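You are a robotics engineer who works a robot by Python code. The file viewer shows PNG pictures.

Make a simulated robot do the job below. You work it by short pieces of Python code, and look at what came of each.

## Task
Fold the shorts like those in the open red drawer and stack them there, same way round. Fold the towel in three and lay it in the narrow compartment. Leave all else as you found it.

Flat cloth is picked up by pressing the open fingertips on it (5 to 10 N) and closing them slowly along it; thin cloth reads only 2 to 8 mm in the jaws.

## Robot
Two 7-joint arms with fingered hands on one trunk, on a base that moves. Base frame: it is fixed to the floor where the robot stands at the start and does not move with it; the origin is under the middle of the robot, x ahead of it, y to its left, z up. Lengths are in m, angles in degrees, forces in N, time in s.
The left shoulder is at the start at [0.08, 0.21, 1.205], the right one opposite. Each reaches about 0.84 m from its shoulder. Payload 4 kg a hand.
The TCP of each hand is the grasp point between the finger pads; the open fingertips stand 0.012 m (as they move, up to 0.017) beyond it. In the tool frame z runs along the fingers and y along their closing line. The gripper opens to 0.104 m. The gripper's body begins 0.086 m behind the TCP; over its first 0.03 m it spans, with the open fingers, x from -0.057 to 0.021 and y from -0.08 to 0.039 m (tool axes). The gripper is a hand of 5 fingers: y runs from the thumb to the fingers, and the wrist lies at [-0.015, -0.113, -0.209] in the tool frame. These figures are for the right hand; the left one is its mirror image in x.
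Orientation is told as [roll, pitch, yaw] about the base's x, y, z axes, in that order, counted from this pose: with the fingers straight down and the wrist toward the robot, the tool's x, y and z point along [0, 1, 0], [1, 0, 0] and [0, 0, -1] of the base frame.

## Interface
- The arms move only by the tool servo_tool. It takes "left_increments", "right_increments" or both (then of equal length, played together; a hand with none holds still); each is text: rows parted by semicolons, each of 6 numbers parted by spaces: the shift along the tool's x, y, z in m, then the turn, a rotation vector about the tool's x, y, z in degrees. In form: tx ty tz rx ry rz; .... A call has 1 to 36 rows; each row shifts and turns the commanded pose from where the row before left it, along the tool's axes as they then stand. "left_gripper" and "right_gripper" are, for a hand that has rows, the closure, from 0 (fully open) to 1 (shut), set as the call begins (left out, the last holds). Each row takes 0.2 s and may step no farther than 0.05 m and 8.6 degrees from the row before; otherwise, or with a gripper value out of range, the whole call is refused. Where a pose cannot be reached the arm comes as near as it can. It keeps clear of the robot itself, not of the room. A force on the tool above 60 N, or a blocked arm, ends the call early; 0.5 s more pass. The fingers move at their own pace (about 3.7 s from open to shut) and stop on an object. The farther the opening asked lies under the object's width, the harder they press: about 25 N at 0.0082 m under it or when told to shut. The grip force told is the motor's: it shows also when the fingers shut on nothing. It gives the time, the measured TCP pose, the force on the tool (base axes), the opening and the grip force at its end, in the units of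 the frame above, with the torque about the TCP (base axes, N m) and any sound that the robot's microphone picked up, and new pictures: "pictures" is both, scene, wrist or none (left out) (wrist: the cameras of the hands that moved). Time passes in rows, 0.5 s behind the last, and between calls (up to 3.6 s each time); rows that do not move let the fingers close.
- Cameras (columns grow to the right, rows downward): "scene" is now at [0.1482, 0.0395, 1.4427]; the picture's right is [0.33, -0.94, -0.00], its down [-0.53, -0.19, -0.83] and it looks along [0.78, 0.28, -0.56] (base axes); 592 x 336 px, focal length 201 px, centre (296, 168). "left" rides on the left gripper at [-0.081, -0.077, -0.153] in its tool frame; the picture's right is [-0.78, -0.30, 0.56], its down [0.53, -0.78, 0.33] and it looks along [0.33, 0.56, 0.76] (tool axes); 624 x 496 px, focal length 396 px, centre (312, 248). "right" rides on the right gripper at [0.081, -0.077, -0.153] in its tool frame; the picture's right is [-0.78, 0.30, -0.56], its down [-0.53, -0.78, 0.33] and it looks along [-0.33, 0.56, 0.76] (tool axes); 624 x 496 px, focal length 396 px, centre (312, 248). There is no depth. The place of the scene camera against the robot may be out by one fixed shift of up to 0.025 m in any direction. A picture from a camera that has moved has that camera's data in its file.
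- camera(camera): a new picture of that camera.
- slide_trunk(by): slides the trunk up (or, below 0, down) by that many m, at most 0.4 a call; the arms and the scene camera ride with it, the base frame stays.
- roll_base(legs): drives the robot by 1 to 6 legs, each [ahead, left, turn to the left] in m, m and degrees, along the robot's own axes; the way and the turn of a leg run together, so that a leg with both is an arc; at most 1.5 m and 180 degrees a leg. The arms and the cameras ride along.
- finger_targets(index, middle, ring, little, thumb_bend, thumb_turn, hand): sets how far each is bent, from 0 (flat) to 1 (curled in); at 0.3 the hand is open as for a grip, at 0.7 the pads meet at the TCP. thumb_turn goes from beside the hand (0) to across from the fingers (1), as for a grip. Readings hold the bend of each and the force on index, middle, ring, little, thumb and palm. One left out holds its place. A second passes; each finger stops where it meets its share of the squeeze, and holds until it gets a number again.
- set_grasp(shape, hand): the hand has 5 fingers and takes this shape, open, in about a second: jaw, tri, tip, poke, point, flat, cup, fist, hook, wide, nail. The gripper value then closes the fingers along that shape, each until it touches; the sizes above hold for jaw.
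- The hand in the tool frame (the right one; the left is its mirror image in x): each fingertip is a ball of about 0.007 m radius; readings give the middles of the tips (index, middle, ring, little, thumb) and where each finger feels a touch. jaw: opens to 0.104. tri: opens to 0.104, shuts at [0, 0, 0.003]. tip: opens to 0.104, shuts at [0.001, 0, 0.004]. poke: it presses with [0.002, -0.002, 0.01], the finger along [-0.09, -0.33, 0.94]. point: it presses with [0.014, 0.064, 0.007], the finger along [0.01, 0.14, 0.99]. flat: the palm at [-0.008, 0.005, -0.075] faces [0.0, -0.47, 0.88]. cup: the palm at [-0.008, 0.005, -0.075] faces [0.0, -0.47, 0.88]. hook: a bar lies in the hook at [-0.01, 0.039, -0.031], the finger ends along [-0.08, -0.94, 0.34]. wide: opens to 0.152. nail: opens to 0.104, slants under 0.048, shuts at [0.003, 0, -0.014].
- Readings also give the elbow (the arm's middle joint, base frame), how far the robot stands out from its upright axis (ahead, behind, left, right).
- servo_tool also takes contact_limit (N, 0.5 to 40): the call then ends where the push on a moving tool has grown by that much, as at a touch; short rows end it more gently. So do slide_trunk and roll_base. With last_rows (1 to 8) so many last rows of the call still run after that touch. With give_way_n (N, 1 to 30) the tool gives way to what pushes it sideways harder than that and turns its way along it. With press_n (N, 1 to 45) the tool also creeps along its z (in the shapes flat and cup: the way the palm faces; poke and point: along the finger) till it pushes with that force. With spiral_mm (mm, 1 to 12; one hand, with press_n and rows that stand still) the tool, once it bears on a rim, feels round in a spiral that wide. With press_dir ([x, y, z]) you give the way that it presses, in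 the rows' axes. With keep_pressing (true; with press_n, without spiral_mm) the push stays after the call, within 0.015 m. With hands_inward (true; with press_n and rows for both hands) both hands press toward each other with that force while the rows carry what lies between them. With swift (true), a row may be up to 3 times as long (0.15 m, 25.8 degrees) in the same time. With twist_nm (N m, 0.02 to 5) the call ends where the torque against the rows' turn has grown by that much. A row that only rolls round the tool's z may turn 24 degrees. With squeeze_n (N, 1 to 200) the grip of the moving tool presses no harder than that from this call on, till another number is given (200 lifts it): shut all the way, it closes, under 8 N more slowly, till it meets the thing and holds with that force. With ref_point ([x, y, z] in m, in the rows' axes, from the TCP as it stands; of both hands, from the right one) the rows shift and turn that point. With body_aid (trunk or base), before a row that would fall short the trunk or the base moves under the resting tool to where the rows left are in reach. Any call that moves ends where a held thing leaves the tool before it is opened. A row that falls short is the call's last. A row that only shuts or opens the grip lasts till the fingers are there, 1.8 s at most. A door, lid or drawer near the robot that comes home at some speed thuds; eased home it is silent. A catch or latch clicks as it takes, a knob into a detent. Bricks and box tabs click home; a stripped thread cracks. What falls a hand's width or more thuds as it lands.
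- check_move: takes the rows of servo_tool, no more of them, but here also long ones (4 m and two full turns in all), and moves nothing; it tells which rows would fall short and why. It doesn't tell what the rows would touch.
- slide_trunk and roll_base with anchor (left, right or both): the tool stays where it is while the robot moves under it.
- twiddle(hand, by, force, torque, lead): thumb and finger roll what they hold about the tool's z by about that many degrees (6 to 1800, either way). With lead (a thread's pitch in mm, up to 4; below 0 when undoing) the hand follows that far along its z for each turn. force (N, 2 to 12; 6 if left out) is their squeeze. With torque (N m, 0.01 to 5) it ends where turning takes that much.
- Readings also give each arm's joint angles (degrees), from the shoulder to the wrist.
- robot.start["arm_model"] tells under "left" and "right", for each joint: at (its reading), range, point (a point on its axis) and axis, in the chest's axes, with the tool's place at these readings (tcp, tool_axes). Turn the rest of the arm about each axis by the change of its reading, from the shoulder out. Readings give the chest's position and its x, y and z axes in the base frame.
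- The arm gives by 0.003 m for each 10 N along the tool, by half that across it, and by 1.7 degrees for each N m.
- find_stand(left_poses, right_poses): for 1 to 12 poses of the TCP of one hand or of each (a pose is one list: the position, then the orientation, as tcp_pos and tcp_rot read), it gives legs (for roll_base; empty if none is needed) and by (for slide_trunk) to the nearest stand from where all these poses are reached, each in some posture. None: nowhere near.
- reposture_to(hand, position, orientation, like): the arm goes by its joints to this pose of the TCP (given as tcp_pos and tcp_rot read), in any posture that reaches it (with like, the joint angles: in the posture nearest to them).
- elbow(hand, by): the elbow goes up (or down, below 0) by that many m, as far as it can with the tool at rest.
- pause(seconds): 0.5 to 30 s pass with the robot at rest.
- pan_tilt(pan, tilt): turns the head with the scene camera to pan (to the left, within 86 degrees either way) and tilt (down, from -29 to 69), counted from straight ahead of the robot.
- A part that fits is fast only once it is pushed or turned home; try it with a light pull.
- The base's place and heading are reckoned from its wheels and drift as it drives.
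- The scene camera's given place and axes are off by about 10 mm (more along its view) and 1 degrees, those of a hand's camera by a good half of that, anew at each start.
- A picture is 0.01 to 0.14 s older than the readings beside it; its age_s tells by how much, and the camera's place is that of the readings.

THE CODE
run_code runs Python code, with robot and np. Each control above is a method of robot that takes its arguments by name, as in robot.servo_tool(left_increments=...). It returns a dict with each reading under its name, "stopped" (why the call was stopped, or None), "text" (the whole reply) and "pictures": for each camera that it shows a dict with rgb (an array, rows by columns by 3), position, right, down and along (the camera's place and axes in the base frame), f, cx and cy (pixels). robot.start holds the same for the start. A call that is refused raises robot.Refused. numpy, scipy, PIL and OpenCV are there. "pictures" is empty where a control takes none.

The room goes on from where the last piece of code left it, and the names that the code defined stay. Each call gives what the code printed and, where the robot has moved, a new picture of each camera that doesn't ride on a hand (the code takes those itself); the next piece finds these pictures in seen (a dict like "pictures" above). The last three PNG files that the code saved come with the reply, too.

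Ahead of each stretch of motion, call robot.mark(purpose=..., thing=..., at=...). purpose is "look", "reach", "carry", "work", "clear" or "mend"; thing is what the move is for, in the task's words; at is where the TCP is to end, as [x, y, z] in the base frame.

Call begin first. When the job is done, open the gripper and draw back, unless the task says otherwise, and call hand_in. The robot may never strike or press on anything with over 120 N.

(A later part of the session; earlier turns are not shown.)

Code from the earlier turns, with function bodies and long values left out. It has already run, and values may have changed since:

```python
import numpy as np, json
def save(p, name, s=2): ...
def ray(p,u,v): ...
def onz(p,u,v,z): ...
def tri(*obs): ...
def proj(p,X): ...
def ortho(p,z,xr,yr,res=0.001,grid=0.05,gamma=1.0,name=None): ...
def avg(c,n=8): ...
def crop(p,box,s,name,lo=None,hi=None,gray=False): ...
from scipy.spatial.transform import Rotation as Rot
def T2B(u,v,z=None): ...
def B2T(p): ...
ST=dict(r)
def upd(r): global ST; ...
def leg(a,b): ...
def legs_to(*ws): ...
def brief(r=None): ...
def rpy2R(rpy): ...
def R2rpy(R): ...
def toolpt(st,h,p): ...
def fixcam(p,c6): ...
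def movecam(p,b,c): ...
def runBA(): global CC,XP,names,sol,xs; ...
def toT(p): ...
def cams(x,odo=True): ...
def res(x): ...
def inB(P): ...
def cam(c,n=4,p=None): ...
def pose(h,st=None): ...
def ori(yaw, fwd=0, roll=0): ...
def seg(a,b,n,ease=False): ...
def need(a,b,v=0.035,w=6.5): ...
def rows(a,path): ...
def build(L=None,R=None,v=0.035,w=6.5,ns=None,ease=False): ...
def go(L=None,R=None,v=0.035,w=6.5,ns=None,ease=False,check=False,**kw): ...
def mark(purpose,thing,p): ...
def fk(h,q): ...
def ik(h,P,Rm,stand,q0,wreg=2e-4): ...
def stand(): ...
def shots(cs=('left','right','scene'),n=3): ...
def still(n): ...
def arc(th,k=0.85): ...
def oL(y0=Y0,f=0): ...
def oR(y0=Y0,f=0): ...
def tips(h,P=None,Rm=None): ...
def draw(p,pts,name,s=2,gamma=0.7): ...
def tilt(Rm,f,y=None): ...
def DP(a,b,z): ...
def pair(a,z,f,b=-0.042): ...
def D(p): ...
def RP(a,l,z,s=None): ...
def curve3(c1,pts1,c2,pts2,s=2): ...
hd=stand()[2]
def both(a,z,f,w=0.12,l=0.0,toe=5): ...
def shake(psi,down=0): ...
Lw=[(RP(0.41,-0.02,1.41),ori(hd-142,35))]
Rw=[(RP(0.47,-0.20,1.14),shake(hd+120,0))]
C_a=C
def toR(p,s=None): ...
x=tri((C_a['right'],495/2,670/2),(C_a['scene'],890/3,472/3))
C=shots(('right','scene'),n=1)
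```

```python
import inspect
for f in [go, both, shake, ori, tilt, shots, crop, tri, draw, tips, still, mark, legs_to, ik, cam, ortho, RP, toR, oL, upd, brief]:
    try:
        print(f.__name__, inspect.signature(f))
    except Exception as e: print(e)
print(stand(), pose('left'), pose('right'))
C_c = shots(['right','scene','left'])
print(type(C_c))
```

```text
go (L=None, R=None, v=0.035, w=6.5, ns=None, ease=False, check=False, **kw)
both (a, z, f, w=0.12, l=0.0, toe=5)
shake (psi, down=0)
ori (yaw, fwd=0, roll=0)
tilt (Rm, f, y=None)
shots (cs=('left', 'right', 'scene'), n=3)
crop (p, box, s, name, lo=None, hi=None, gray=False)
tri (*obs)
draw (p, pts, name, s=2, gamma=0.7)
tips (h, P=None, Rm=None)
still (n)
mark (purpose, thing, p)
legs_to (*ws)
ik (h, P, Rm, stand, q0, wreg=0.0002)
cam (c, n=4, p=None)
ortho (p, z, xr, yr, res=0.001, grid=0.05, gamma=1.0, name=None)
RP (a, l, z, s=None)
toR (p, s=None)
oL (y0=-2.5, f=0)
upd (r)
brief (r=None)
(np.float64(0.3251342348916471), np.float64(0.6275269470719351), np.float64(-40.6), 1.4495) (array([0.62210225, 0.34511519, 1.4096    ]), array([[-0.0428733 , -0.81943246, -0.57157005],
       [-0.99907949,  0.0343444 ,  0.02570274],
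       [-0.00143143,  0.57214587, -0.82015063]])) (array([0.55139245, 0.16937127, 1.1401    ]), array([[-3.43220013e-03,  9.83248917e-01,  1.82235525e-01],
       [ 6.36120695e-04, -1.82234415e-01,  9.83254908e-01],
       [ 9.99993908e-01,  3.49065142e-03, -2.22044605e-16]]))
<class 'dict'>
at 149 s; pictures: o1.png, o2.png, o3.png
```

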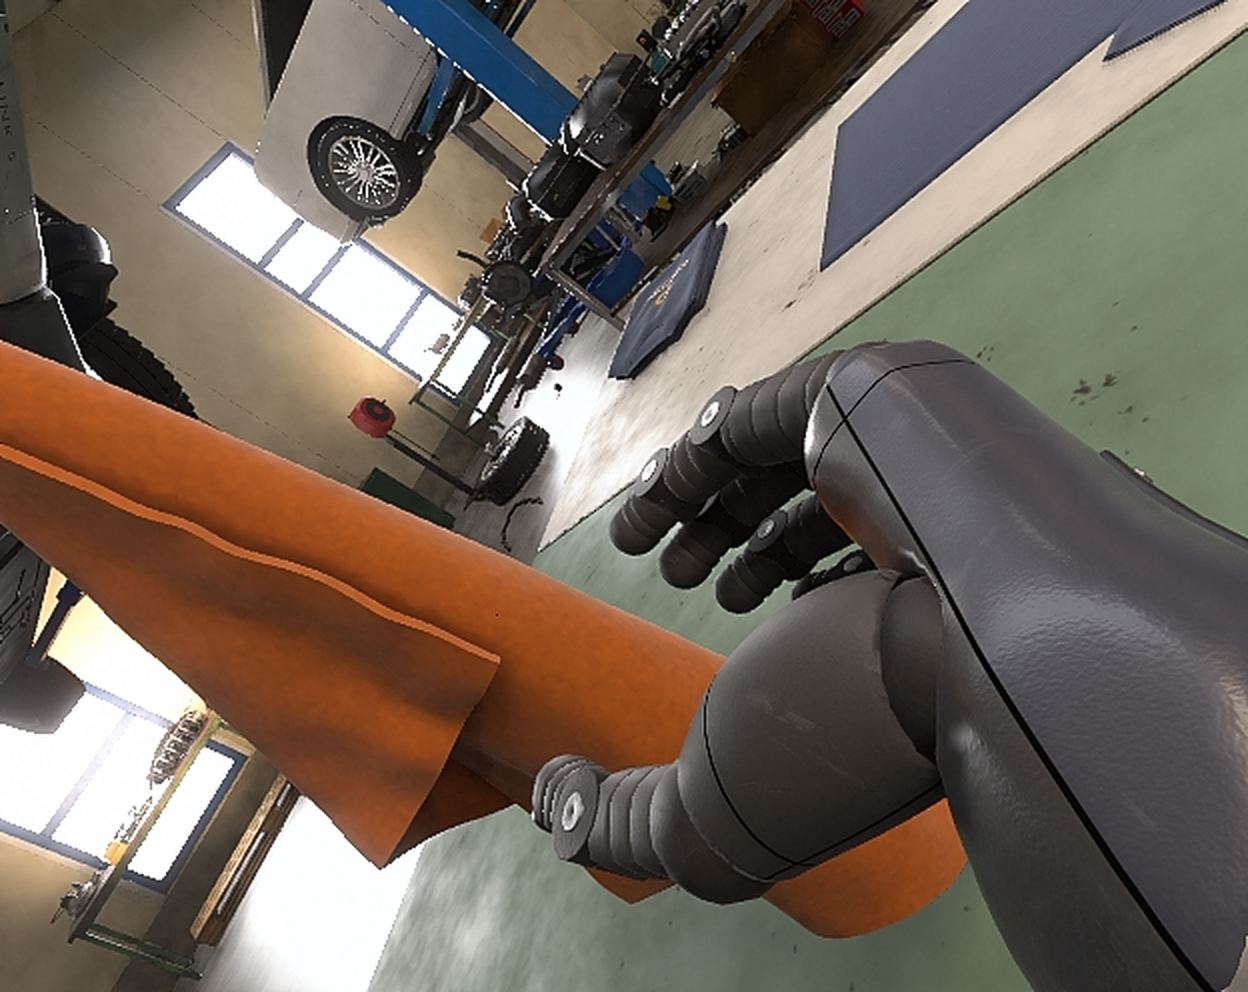

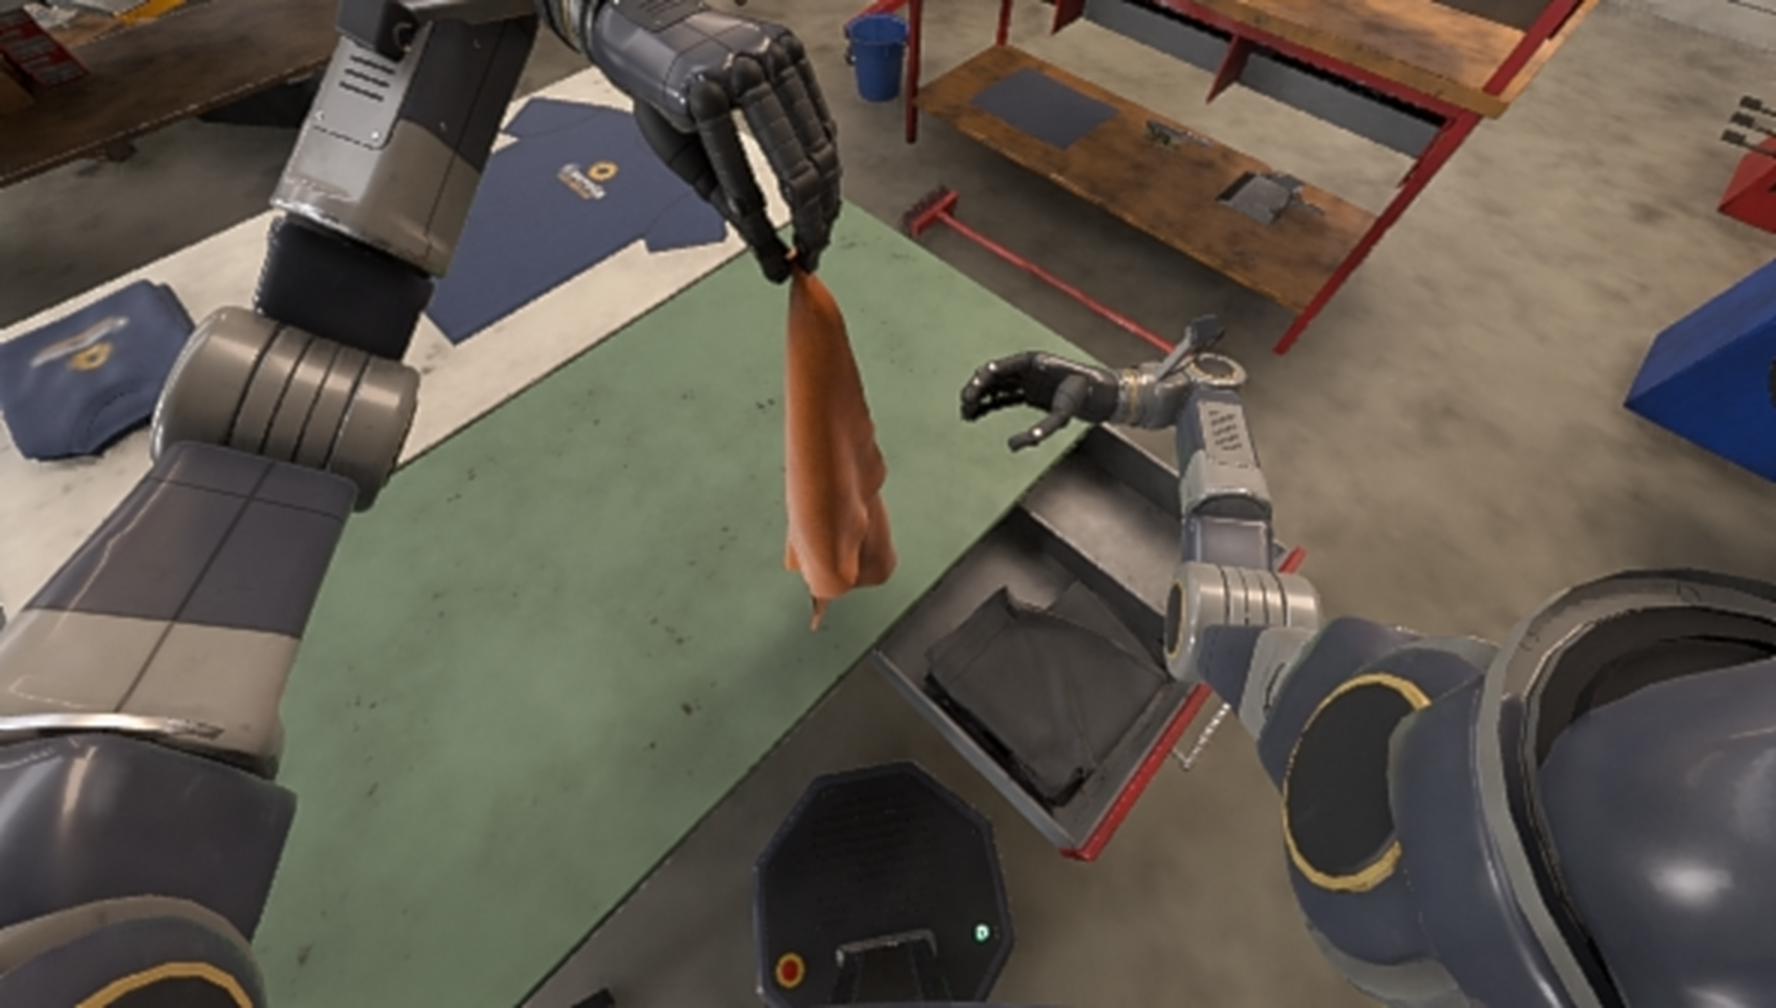

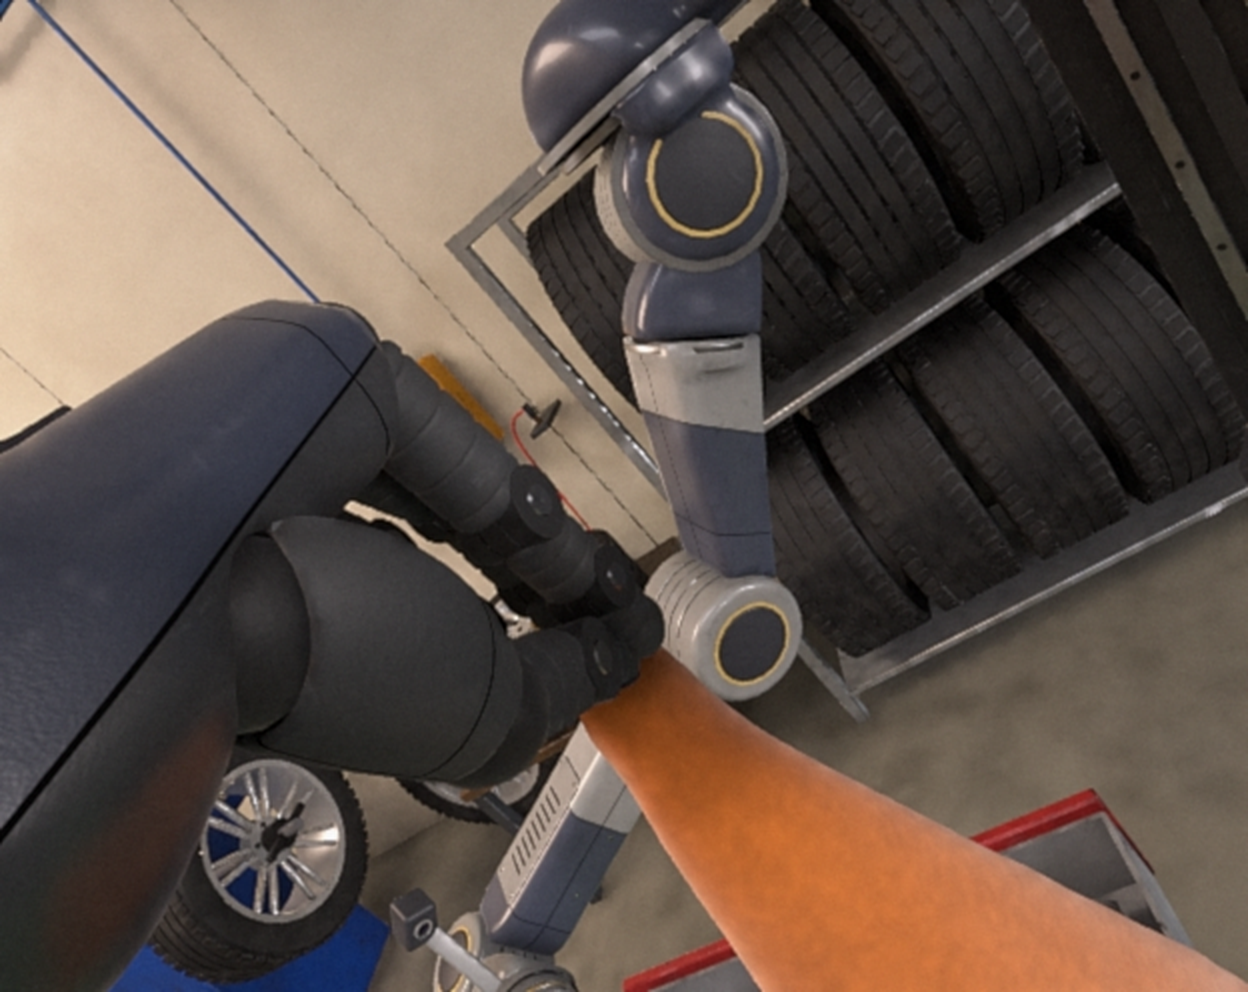

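```python
Cs = cam('scene', 8); Cr = cam('right', 4)
crop(Cs,(250,110,350,220),10,'o1.png',lo=10,hi=220)
crop(Cr,(100,230,400,470),4,'o2.png',lo=0,hi=220)
print(Cs['position'],Cr['position'])
print(tips('right'))
```

```text
[0.39886684 0.52333745 1.64468468] [0.44935155 0.03239129 1.22282126]
[[0.58531398 0.16705071 1.14691794]
 [0.58438599 0.16773121 1.12871421]
 [0.58377659 0.16357263 1.11191467]
 [0.58326805 0.15014038 1.09822138]
 [0.51895563 0.17873928 1.14028271]]
at 149 s; pictures: o1.png, o2.png
```

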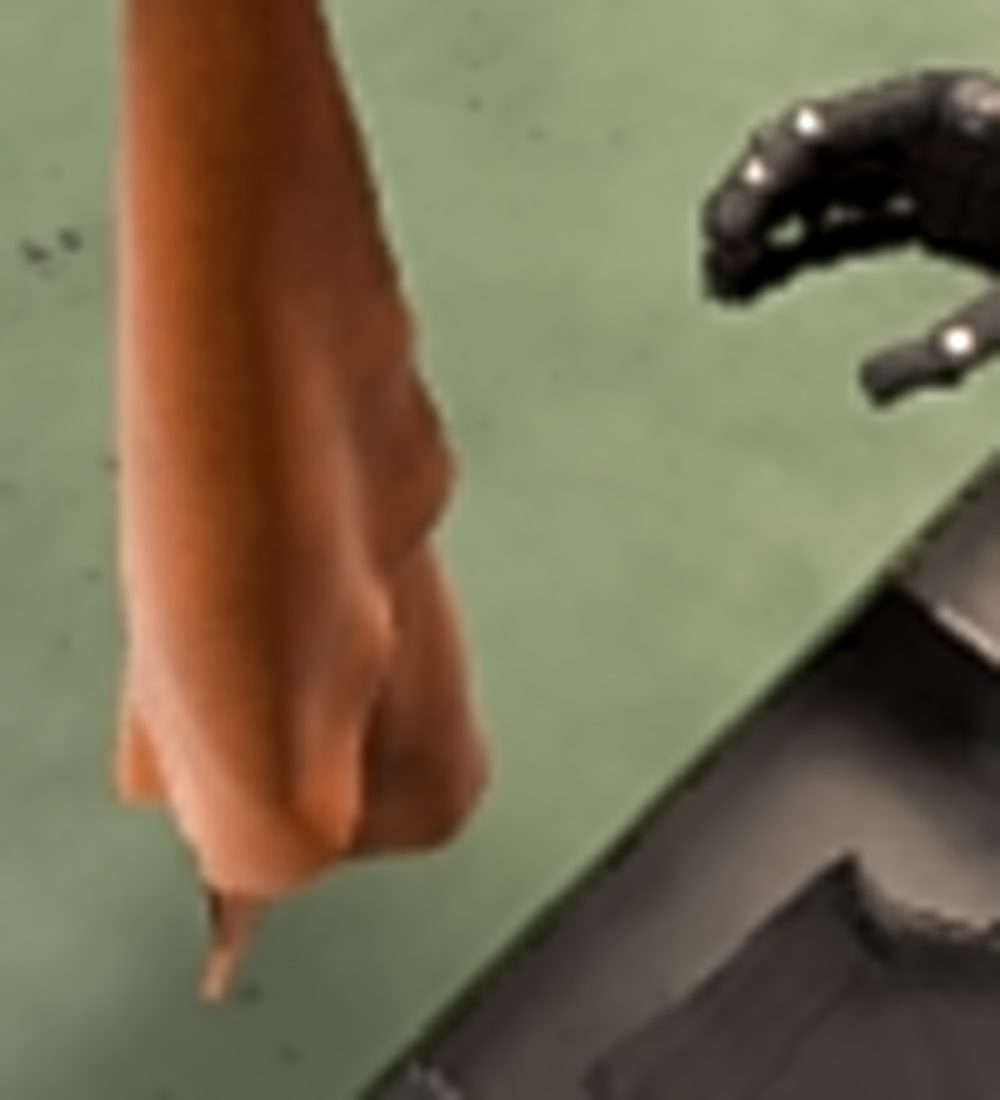

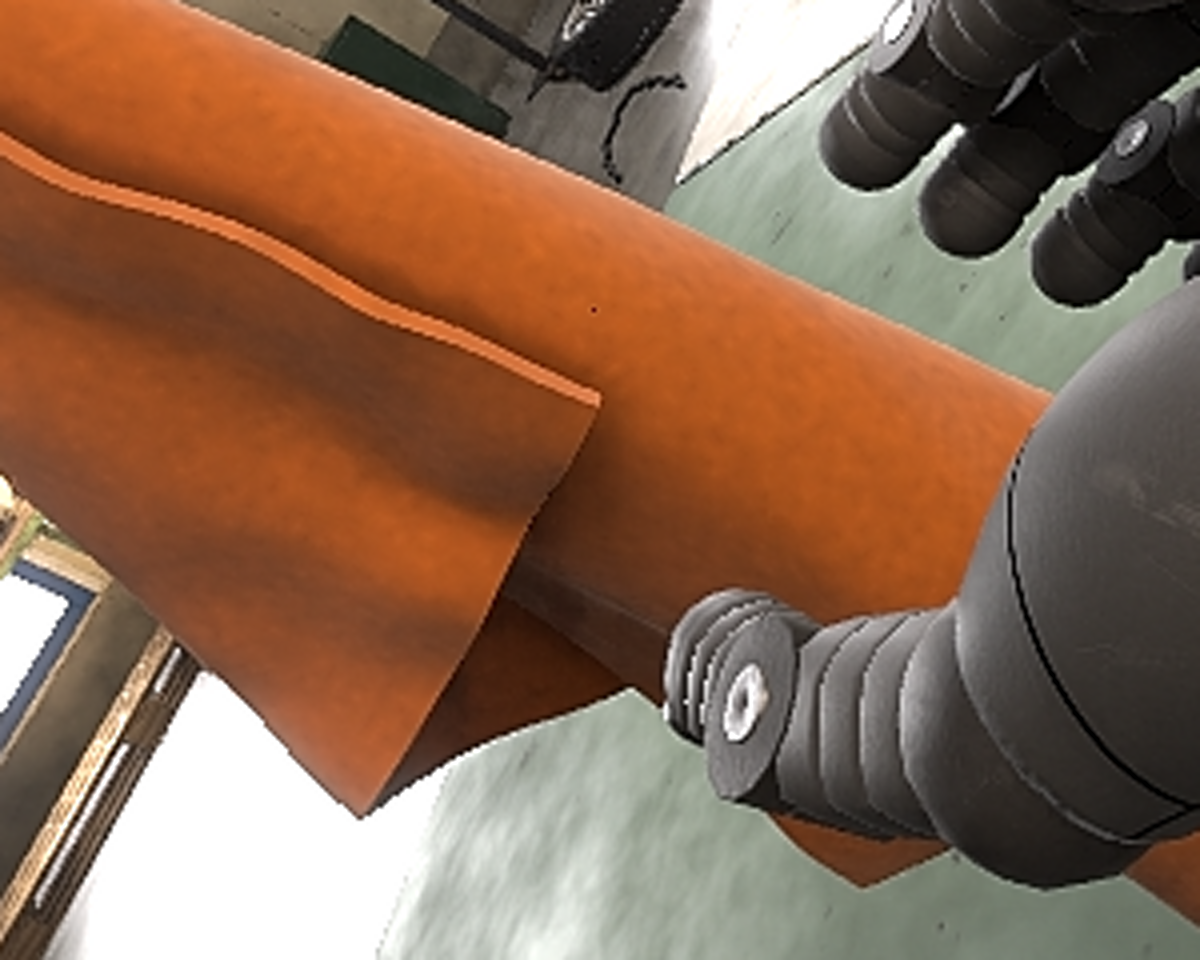

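```python
A = tri((Cr,250,330.7),(Cs,295.5,157.5)); print(A)
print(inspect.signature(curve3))
def match(sc_pts, r_poly):
    # for each scene point, find best match along right polyline
    out=[]
    rp=np.array(r_poly,float)
    dense=np.concatenate([np.linspace(rp[i],rp[i+1],40) for i in range(len(rp)-1)])
    for s in sc_pts:
        best=None
        for q in dense:
            t=tri((Cr,q[0],q[1]),(Cs,s[0],s[1]))
            P,e=t[0],np.max(np.abs(t[1]))
            if best is None or e<best[1]: best=(P,e,q)
        out.append(best); print(s,np.round(best[0],3),np.round(best[1],4),np.round(best[2]))
    return out
try:
    m=match([(295.5,157.5),(294.5,161.5),(293,164),(289,168),(289.5,173),(287,181),(285.5,191)],[(250,331),(238,353),(228,371),(217,391),(190,434)])
except Exception as e: print(e)
```

```text
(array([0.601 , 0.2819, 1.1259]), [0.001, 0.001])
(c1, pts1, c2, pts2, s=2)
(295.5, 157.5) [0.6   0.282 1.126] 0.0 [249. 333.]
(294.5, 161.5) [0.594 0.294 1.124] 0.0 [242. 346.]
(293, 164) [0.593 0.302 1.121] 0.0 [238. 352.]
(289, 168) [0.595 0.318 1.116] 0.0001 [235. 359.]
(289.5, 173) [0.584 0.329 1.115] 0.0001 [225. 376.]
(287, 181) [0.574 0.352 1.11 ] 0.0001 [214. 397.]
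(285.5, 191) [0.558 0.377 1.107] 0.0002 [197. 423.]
at 149 s; pictures: none, as the robot has not moved
```

```python
hd=stand()[2]
Rg=shake(hd+136,0)
zdir=Rg[:,2]; ydir=Rg[:,1]
print(zdir,ydir)
G=np.array([0.589,0.302,1.146])
P1=G-0.055*zdir
print(P1)
c=go(R=[(P1,Rg),(G,Rg)],ns=[5,3],check=True)
print(c if isinstance(c,str) else (c['text'] if c else c))
```

```text
[-0.09410831  0.99556196  0.        ] [0.99556196 0.09410831 0.        ]
[0.59417596 0.24724409 1.146     ]
every row is in reach
right fingertips at the last pose, as now bent (base frame): [[0.692, 0.06, 1.152], [0.692, 0.06, 1.135], [0.691, 0.056, 1.118], [0.689, 0.043, 1.104], [0.628, 0.078, 1.146]]
every row is in reach
right fingertips at the last pose, as now bent (base frame): [[0.692, 0.06, 1.152], [0.692, 0.06, 1.135], [0.691, 0.056, 1.118], [0.689, 0.043, 1.104], [0.628, 0.078, 1.146]]
at 149 s; pictures: scene
```

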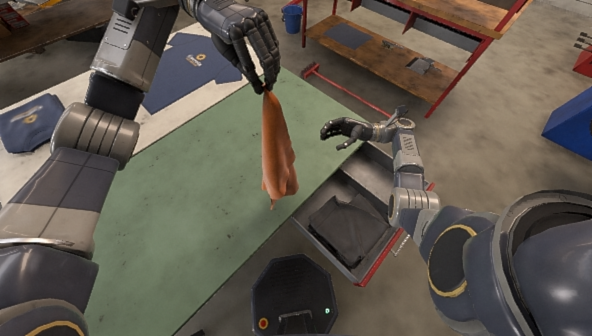

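```python
mark('reach','towel',G)
r=go(R=[(P1,Rg)],ns=[6],right_gripper=0.66)
brief()
C_d=shots(['right','scene'])
print(tips('right'))
```

```text
t 150.5 stopped None base [0.5325, 0.4647, -62.1] T [0.325 0.628] chest z 1.4495 out [0.65, 0.27, 0.33, 0.38]
  left T [0.6223 0.3454 1.4097] rot [-0.1, -34.9, 156.1] F [0.7, 1.3, -0.9] open 0.0 gf 25.3 ff [0.0, 0.0, 0.0, 0.0, 0.0, 0.0] q [6.4, 78.5, -44.8, 53.0, 131.0, -114.9, -69.4] elb [0.768 0.582 1.376]
  right T [0.5951 0.2483 1.1461] rot [90.4, -0.1, -16.4] F [-0.5, 1.8, 3.4] open 0.0343 gf 0.0 ff [0.1, 0.1, 0.0, 0.1, 0.1, 0.0] q [23.0, 38.0, -19.2, 35.9, 96.3, -109.3, -18.2] elb [0.315 0.261 1.202]
t 150.5 stopped None base [0.5325, 0.4647, -62.1] T [0.325 0.628] chest z 1.4495 out [0.65, 0.27, 0.33, 0.38]
  left T [0.6223 0.3454 1.4097] rot [-0.1, -34.9, 156.1] F [0.7, 1.3, -0.9] open 0.0 gf 25.3 ff [0.0, 0.0, 0.0, 0.0, 0.0, 0.0] q [6.4, 78.5, -44.8, 53.0, 131.0, -114.9, -69.4] elb [0.768 0.582 1.376]
  right T [0.5951 0.2483 1.1461] rot [90.4, -0.1, -16.4] F [-0.5, 1.8, 3.4] open 0.0343 gf 0.0 ff [0.1, 0.1, 0.0, 0.1, 0.1, 0.0] q [23.0, 38.0, -19.2, 35.9, 96.3, -109.3, -18.2] elb [0.315 0.261 1.202]
[[0.61932382 0.25361783 1.15206512]
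 [0.61996026 0.25469874 1.13487307]
 [0.62062447 0.25095967 1.1181468 ]
 [0.62319404 0.23935203 1.10236675]
 [0.56920059 0.24837914 1.14657171]]
at 151 s; pictures: scene, o1.png, o2.png
```

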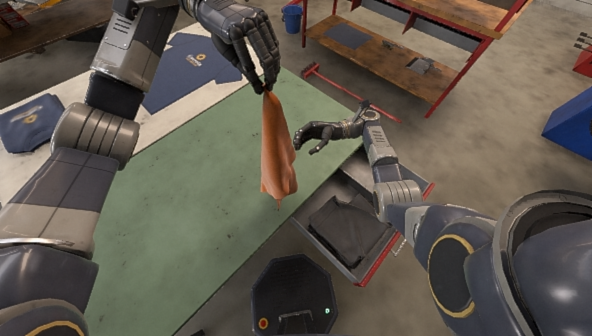

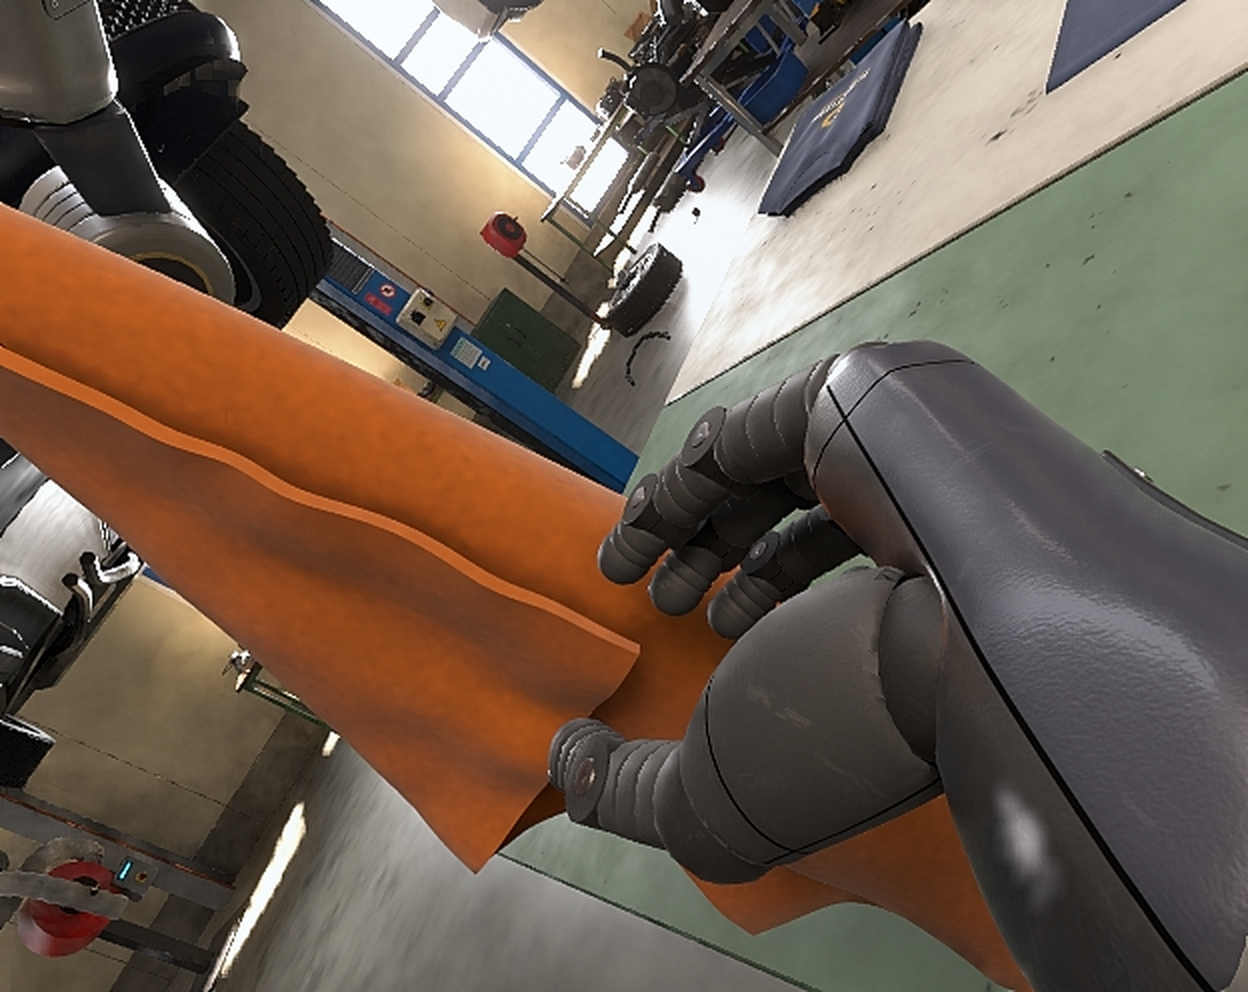

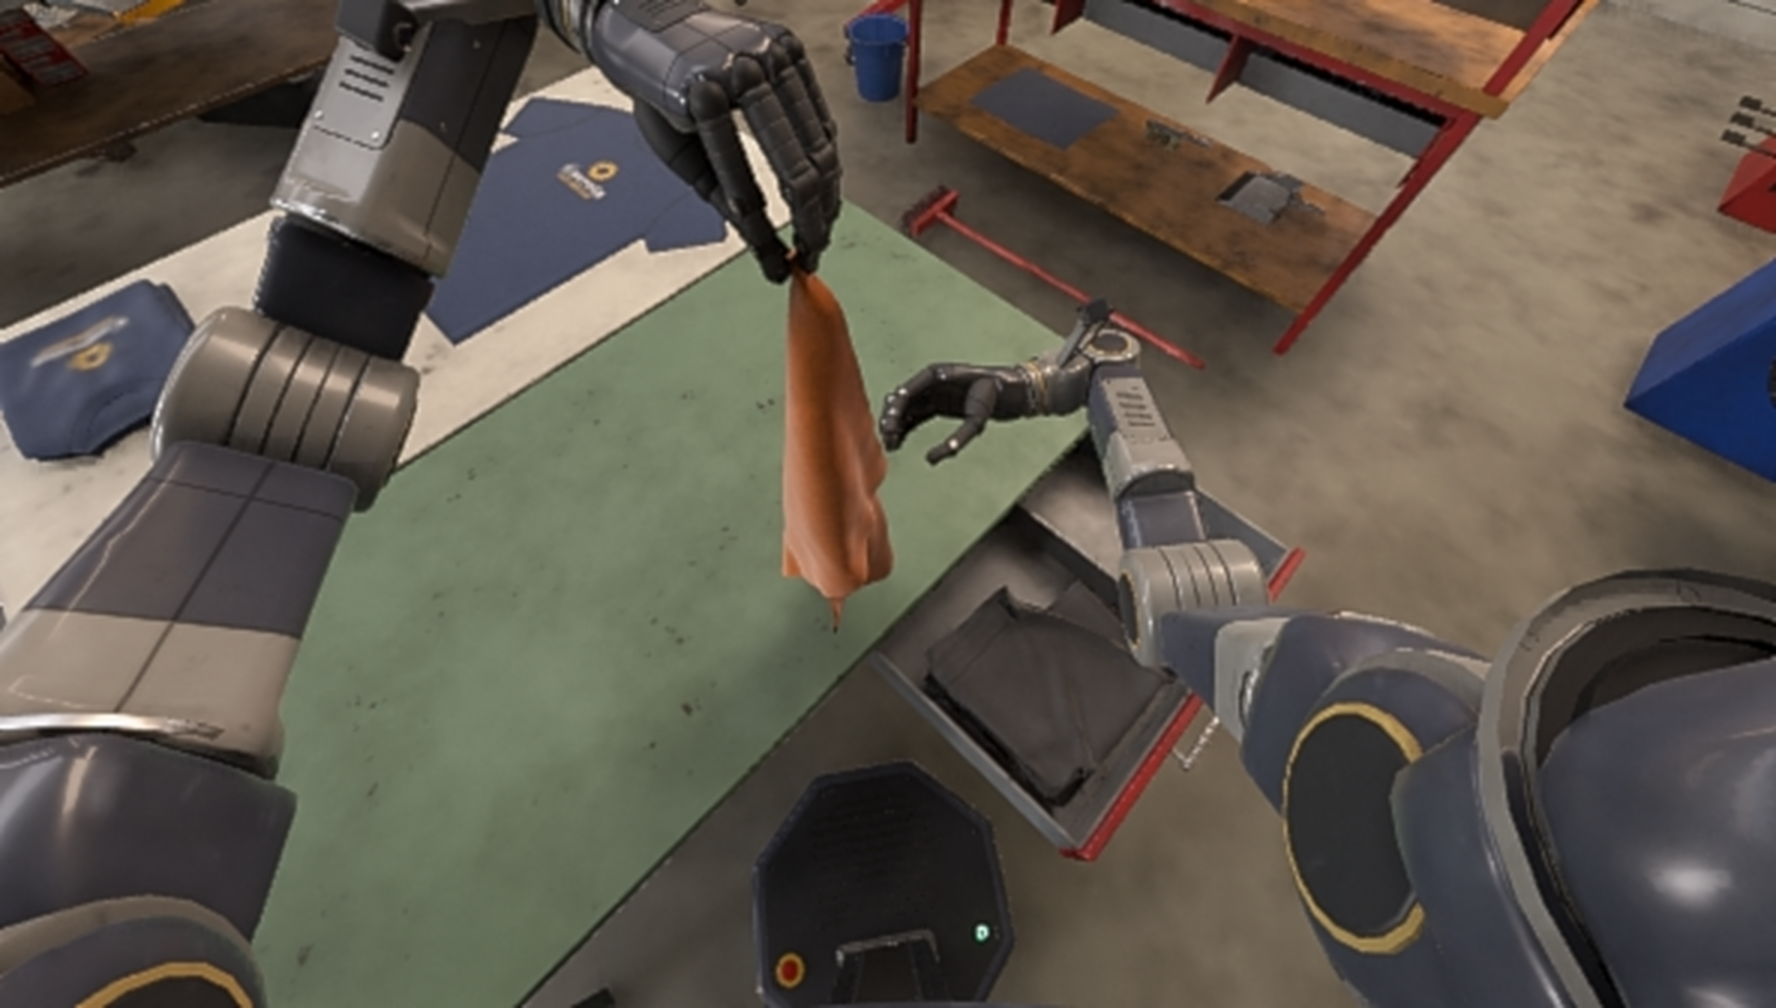

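```python
Cr2=C_d['right']; Cs2=C_d['scene']
print(tri((Cr2,319.5,325),(Cs2,295.5,157.3)))
print(tri((Cr2,319.5,325),(Cr,250,330.7)))
crop(Cs2,(260,110,340,200),12,'o1.png',lo=10,hi=220)
Cr3=cam('right',1)
draw(Cr3,list(tips('right',G,Rg))+list(tips('right')),'o2.png')
```

```text
(array([0.606 , 0.2799, 1.125 ]), [0.0047, 0.0047])
(array([0.6206, 0.3093, 1.1134]), [0.0024, 0.0024])
at 153 s; pictures: o1.png, o2.png
```

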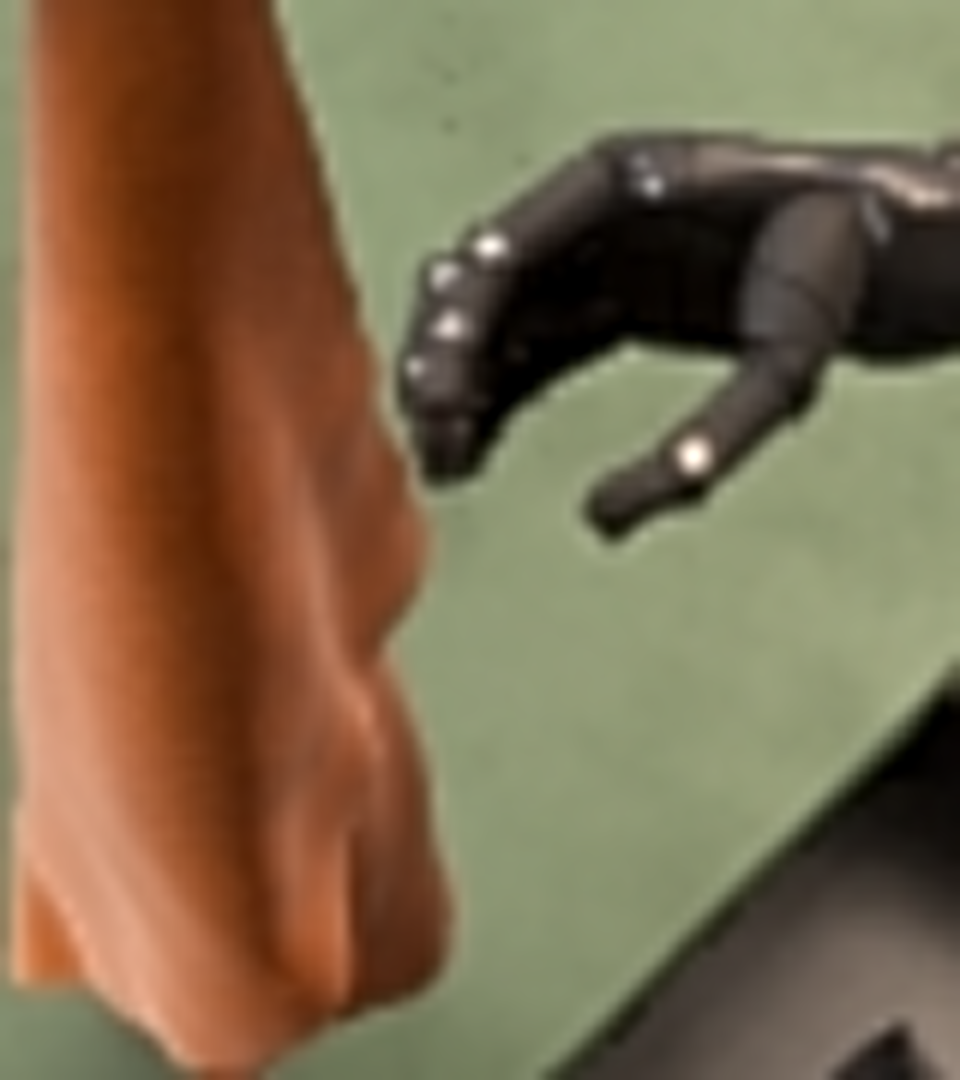

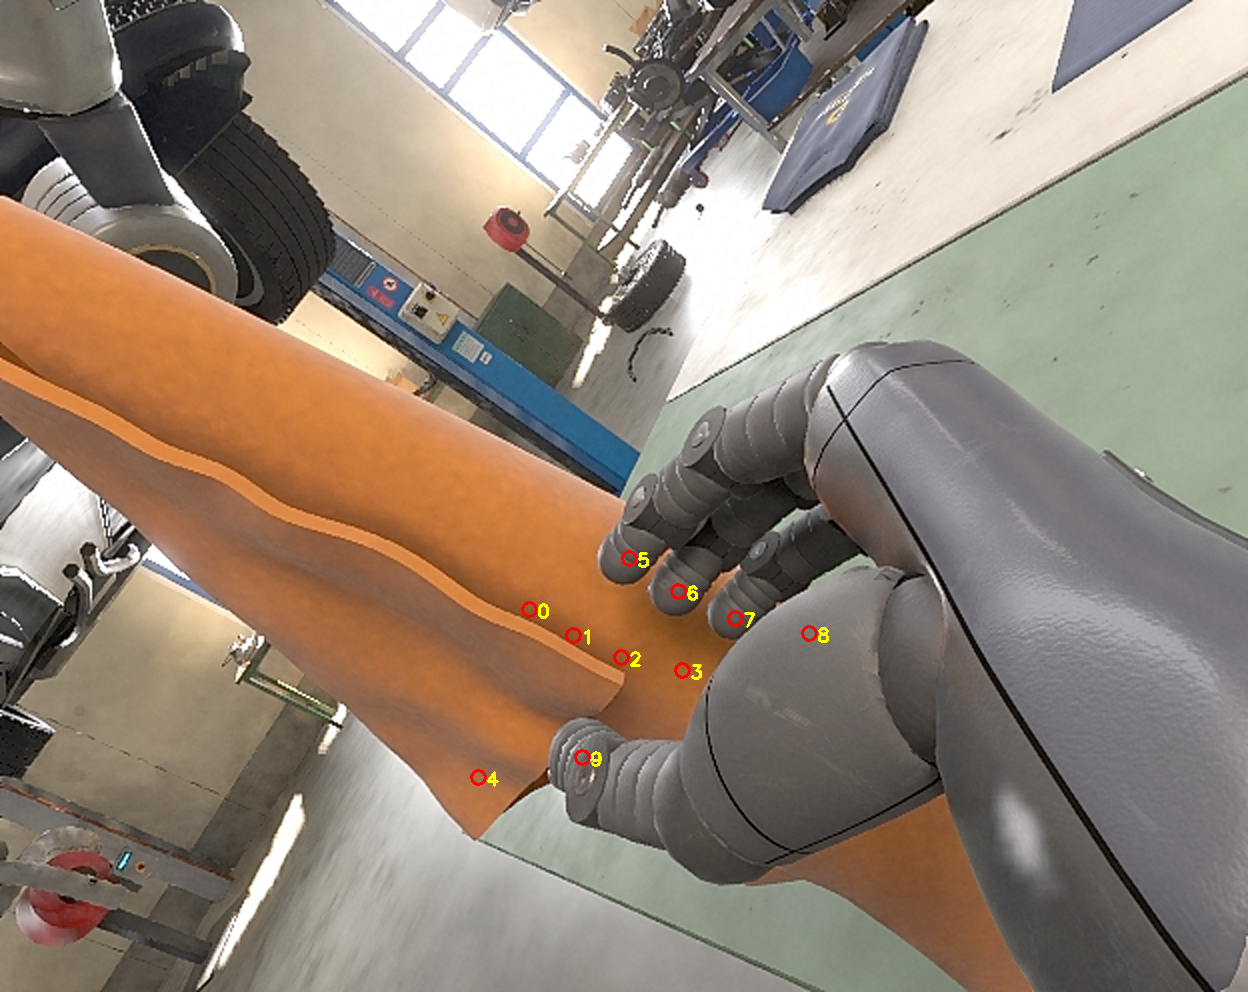

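```python
ims=[]
for i in range(6):
    robot.pause(seconds=0.5)
    c=cam('right',1); ims.append(c['rgb'][270:400,230:380])
from PIL import Image
im=np.concatenate([np.concatenate(ims[:3],1),np.concatenate(ims[3:],1)],0)
Image.fromarray(np.clip(im,0,255).astype(np.uint8)).resize((1350,780),Image.BICUBIC).save('o1.png')
```

```text
at 156 s; pictures: scene, o1.png
```

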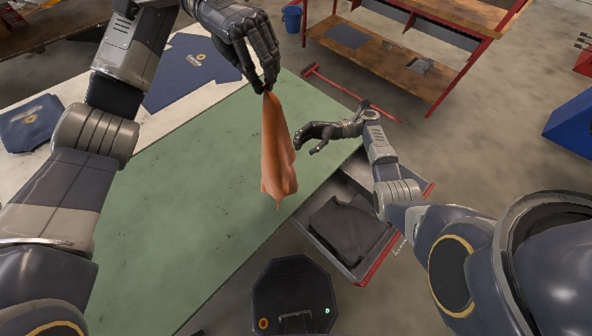

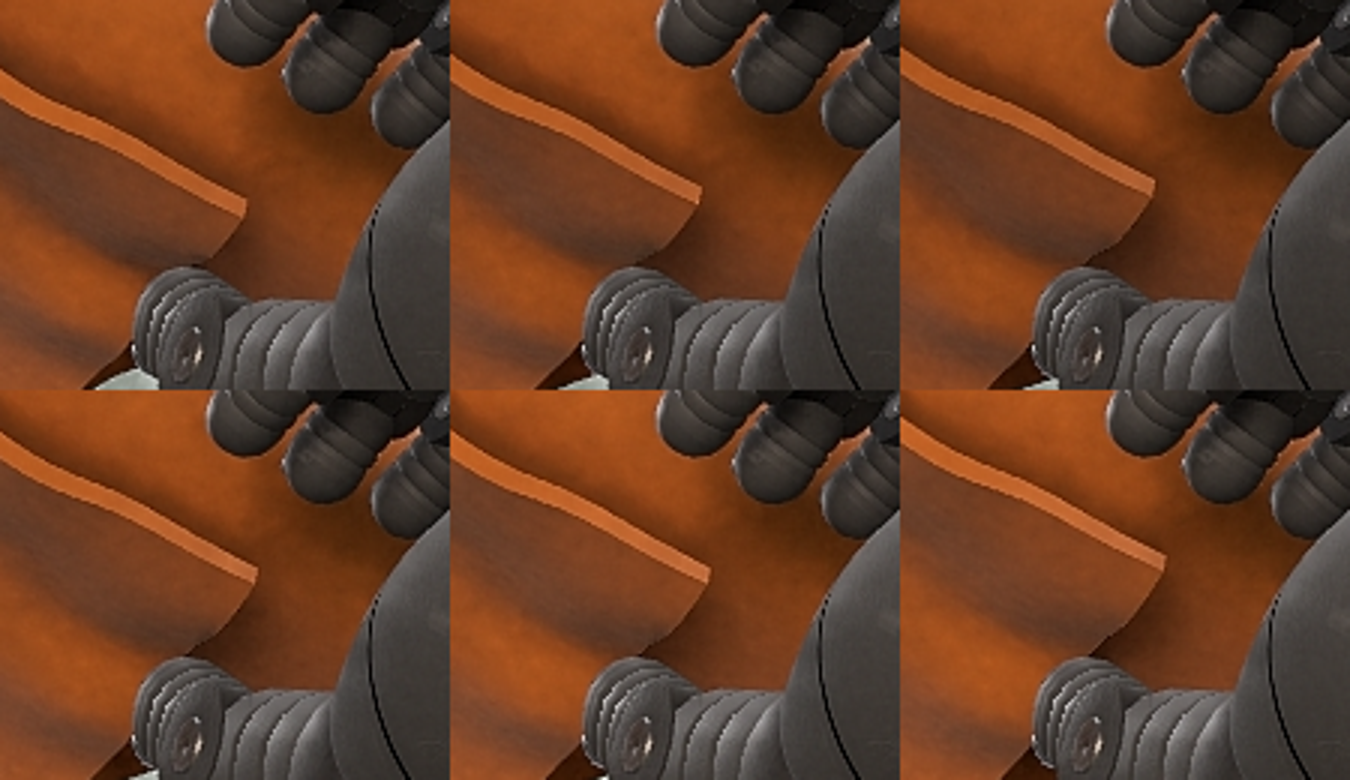

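```python
G2=np.array([0.583,0.304,1.146])
mark('reach','towel',G2)
r=go(R=[(np.array([0.5965,0.288,1.146]),Rg),(np.array([0.590,0.301,1.146]),Rg),(G2,Rg)],ns=[3,1,1])
C_e=shots(['right','scene'])
crop(C_e['scene'],(255,110,335,200),12,'o2.png',lo=10,hi=220)
```

```text
t 157.2 stopped None base [0.5325, 0.4647, -62.1] T [0.325 0.628] chest z 1.4497 out [0.65, 0.27, 0.33, 0.34]
  left T [0.6225 0.3456 1.4096] rot [-0.1, -34.9, 156.1] F [0.7, 0.4, -0.8] open 0.0 gf 25.0 ff [0.1, 0.0, 0.1, 0.0, 0.1, 0.1] q [6.4, 78.5, -44.8, 52.8, 131.0, -115.0, -69.5] elb [0.768 0.582 1.376]
  right T [0.5818 0.3039 1.1463] rot [89.8, 0.1, -16.0] F [-0.3, 2.9, 3.2] open 0.0343 gf 0.0 ff [0.0, 0.0, 0.0, 0.0, 0.1, 0.0] q [25.4, 26.0, -21.6, 54.4, 95.9, -106.4, -11.8] elb [0.286 0.308 1.172]
at 157 s; pictures: scene, o1.png, o2.png
```

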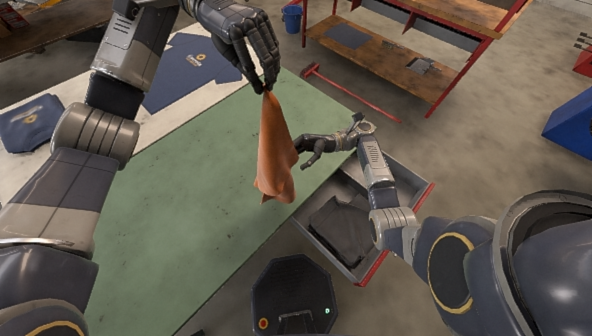

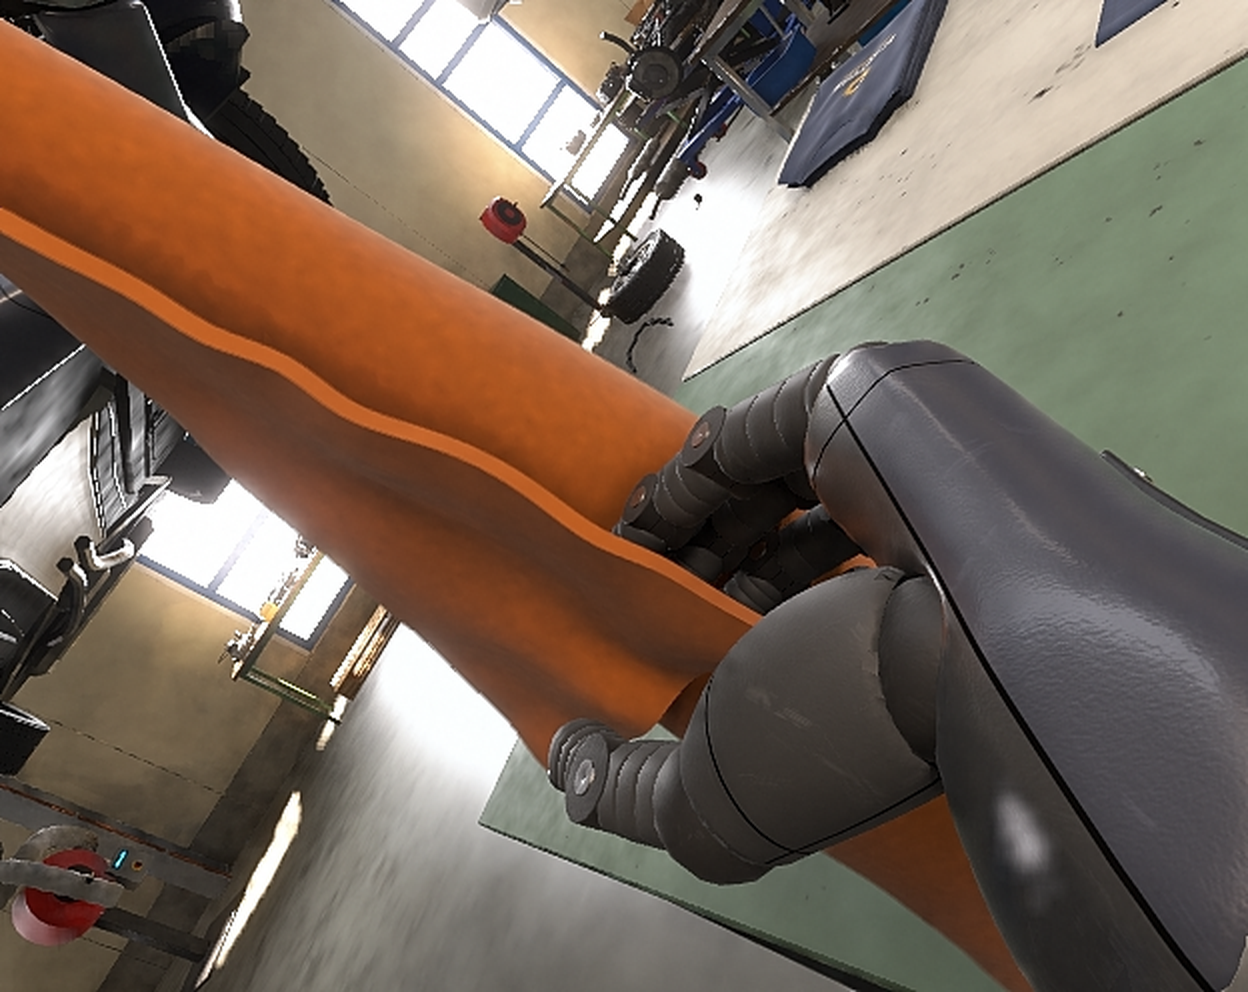

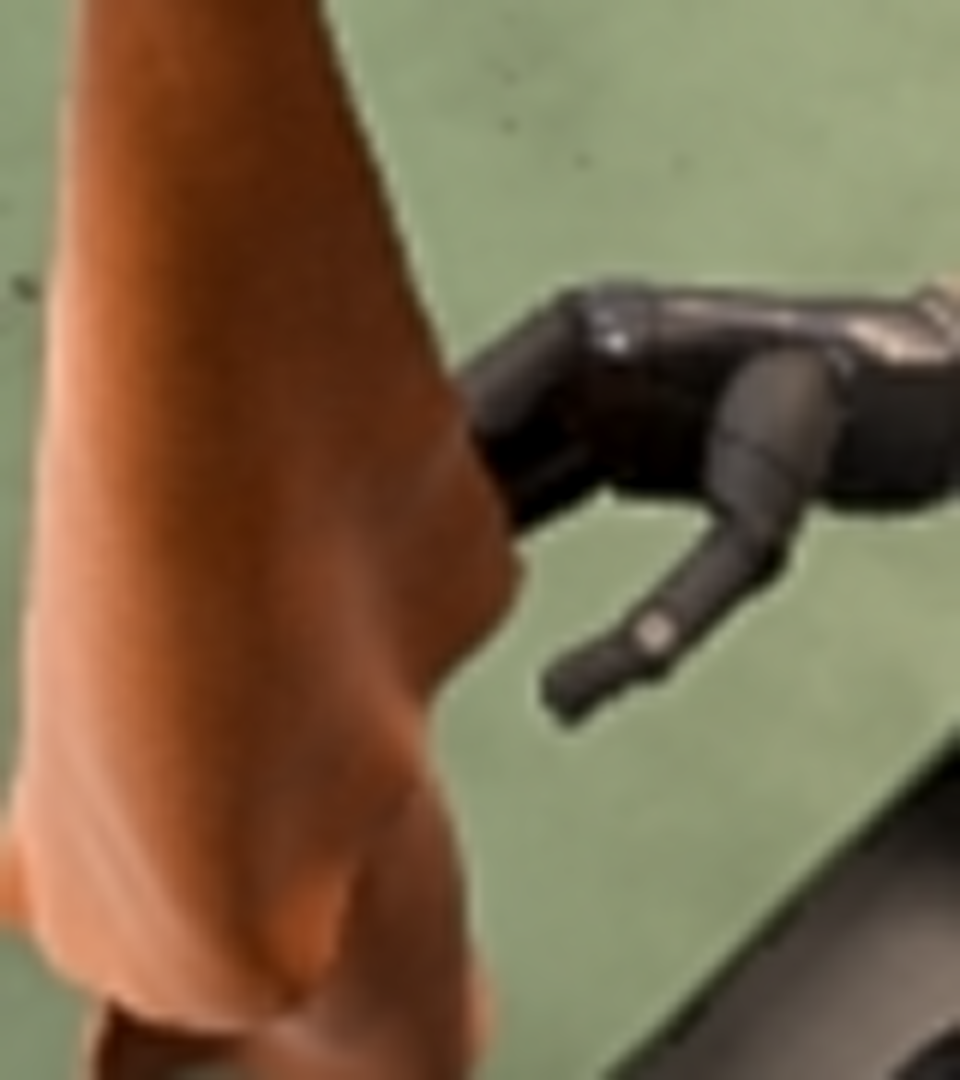

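```python
c0=cam('right',1); crop(c0,(200,180,450,420),4,'o3.png')
G3=G2+np.array([-0.006,0.006,0.0])
mark('reach','towel',G3)
r=go(R=[(G3,Rg),(G3,Rg)],ns=[4,4],right_gripper=1.0)
C_f=shots(['right','scene'])
crop(C_f['scene'],(255,110,335,200),12,'o2.png',lo=10,hi=220)
```

```text
t 162.7 stopped None base [0.5325, 0.4647, -62.1] T [0.325 0.628] chest z 1.4497 out [0.65, 0.27, 0.33, 0.34]
  left T [0.6225 0.3455 1.4096] rot [-0.1, -34.9, 156.1] F [0.8, 0.2, -1.3] open 0.0 gf 25.4 ff [0.0, 0.0, 0.0, 0.0, 0.0, 0.0] q [6.4, 78.5, -44.8, 52.9, 131.0, -115.0, -69.5] elb [0.768 0.582 1.376]
  right T [0.5778 0.3095 1.1458] rot [89.8, 0.1, -16.0] F [0.1, 1.8, 3.6] open 0.0 gf 25.3 ff [0.0, 0.0, 0.1, 0.1, 0.0, 0.0] q [25.9, 24.6, -21.6, 56.3, 95.5, -106.5, -11.4] elb [0.281 0.314 1.169]
at 163 s; pictures: scene, o3.png, o1.png, o2.png
```

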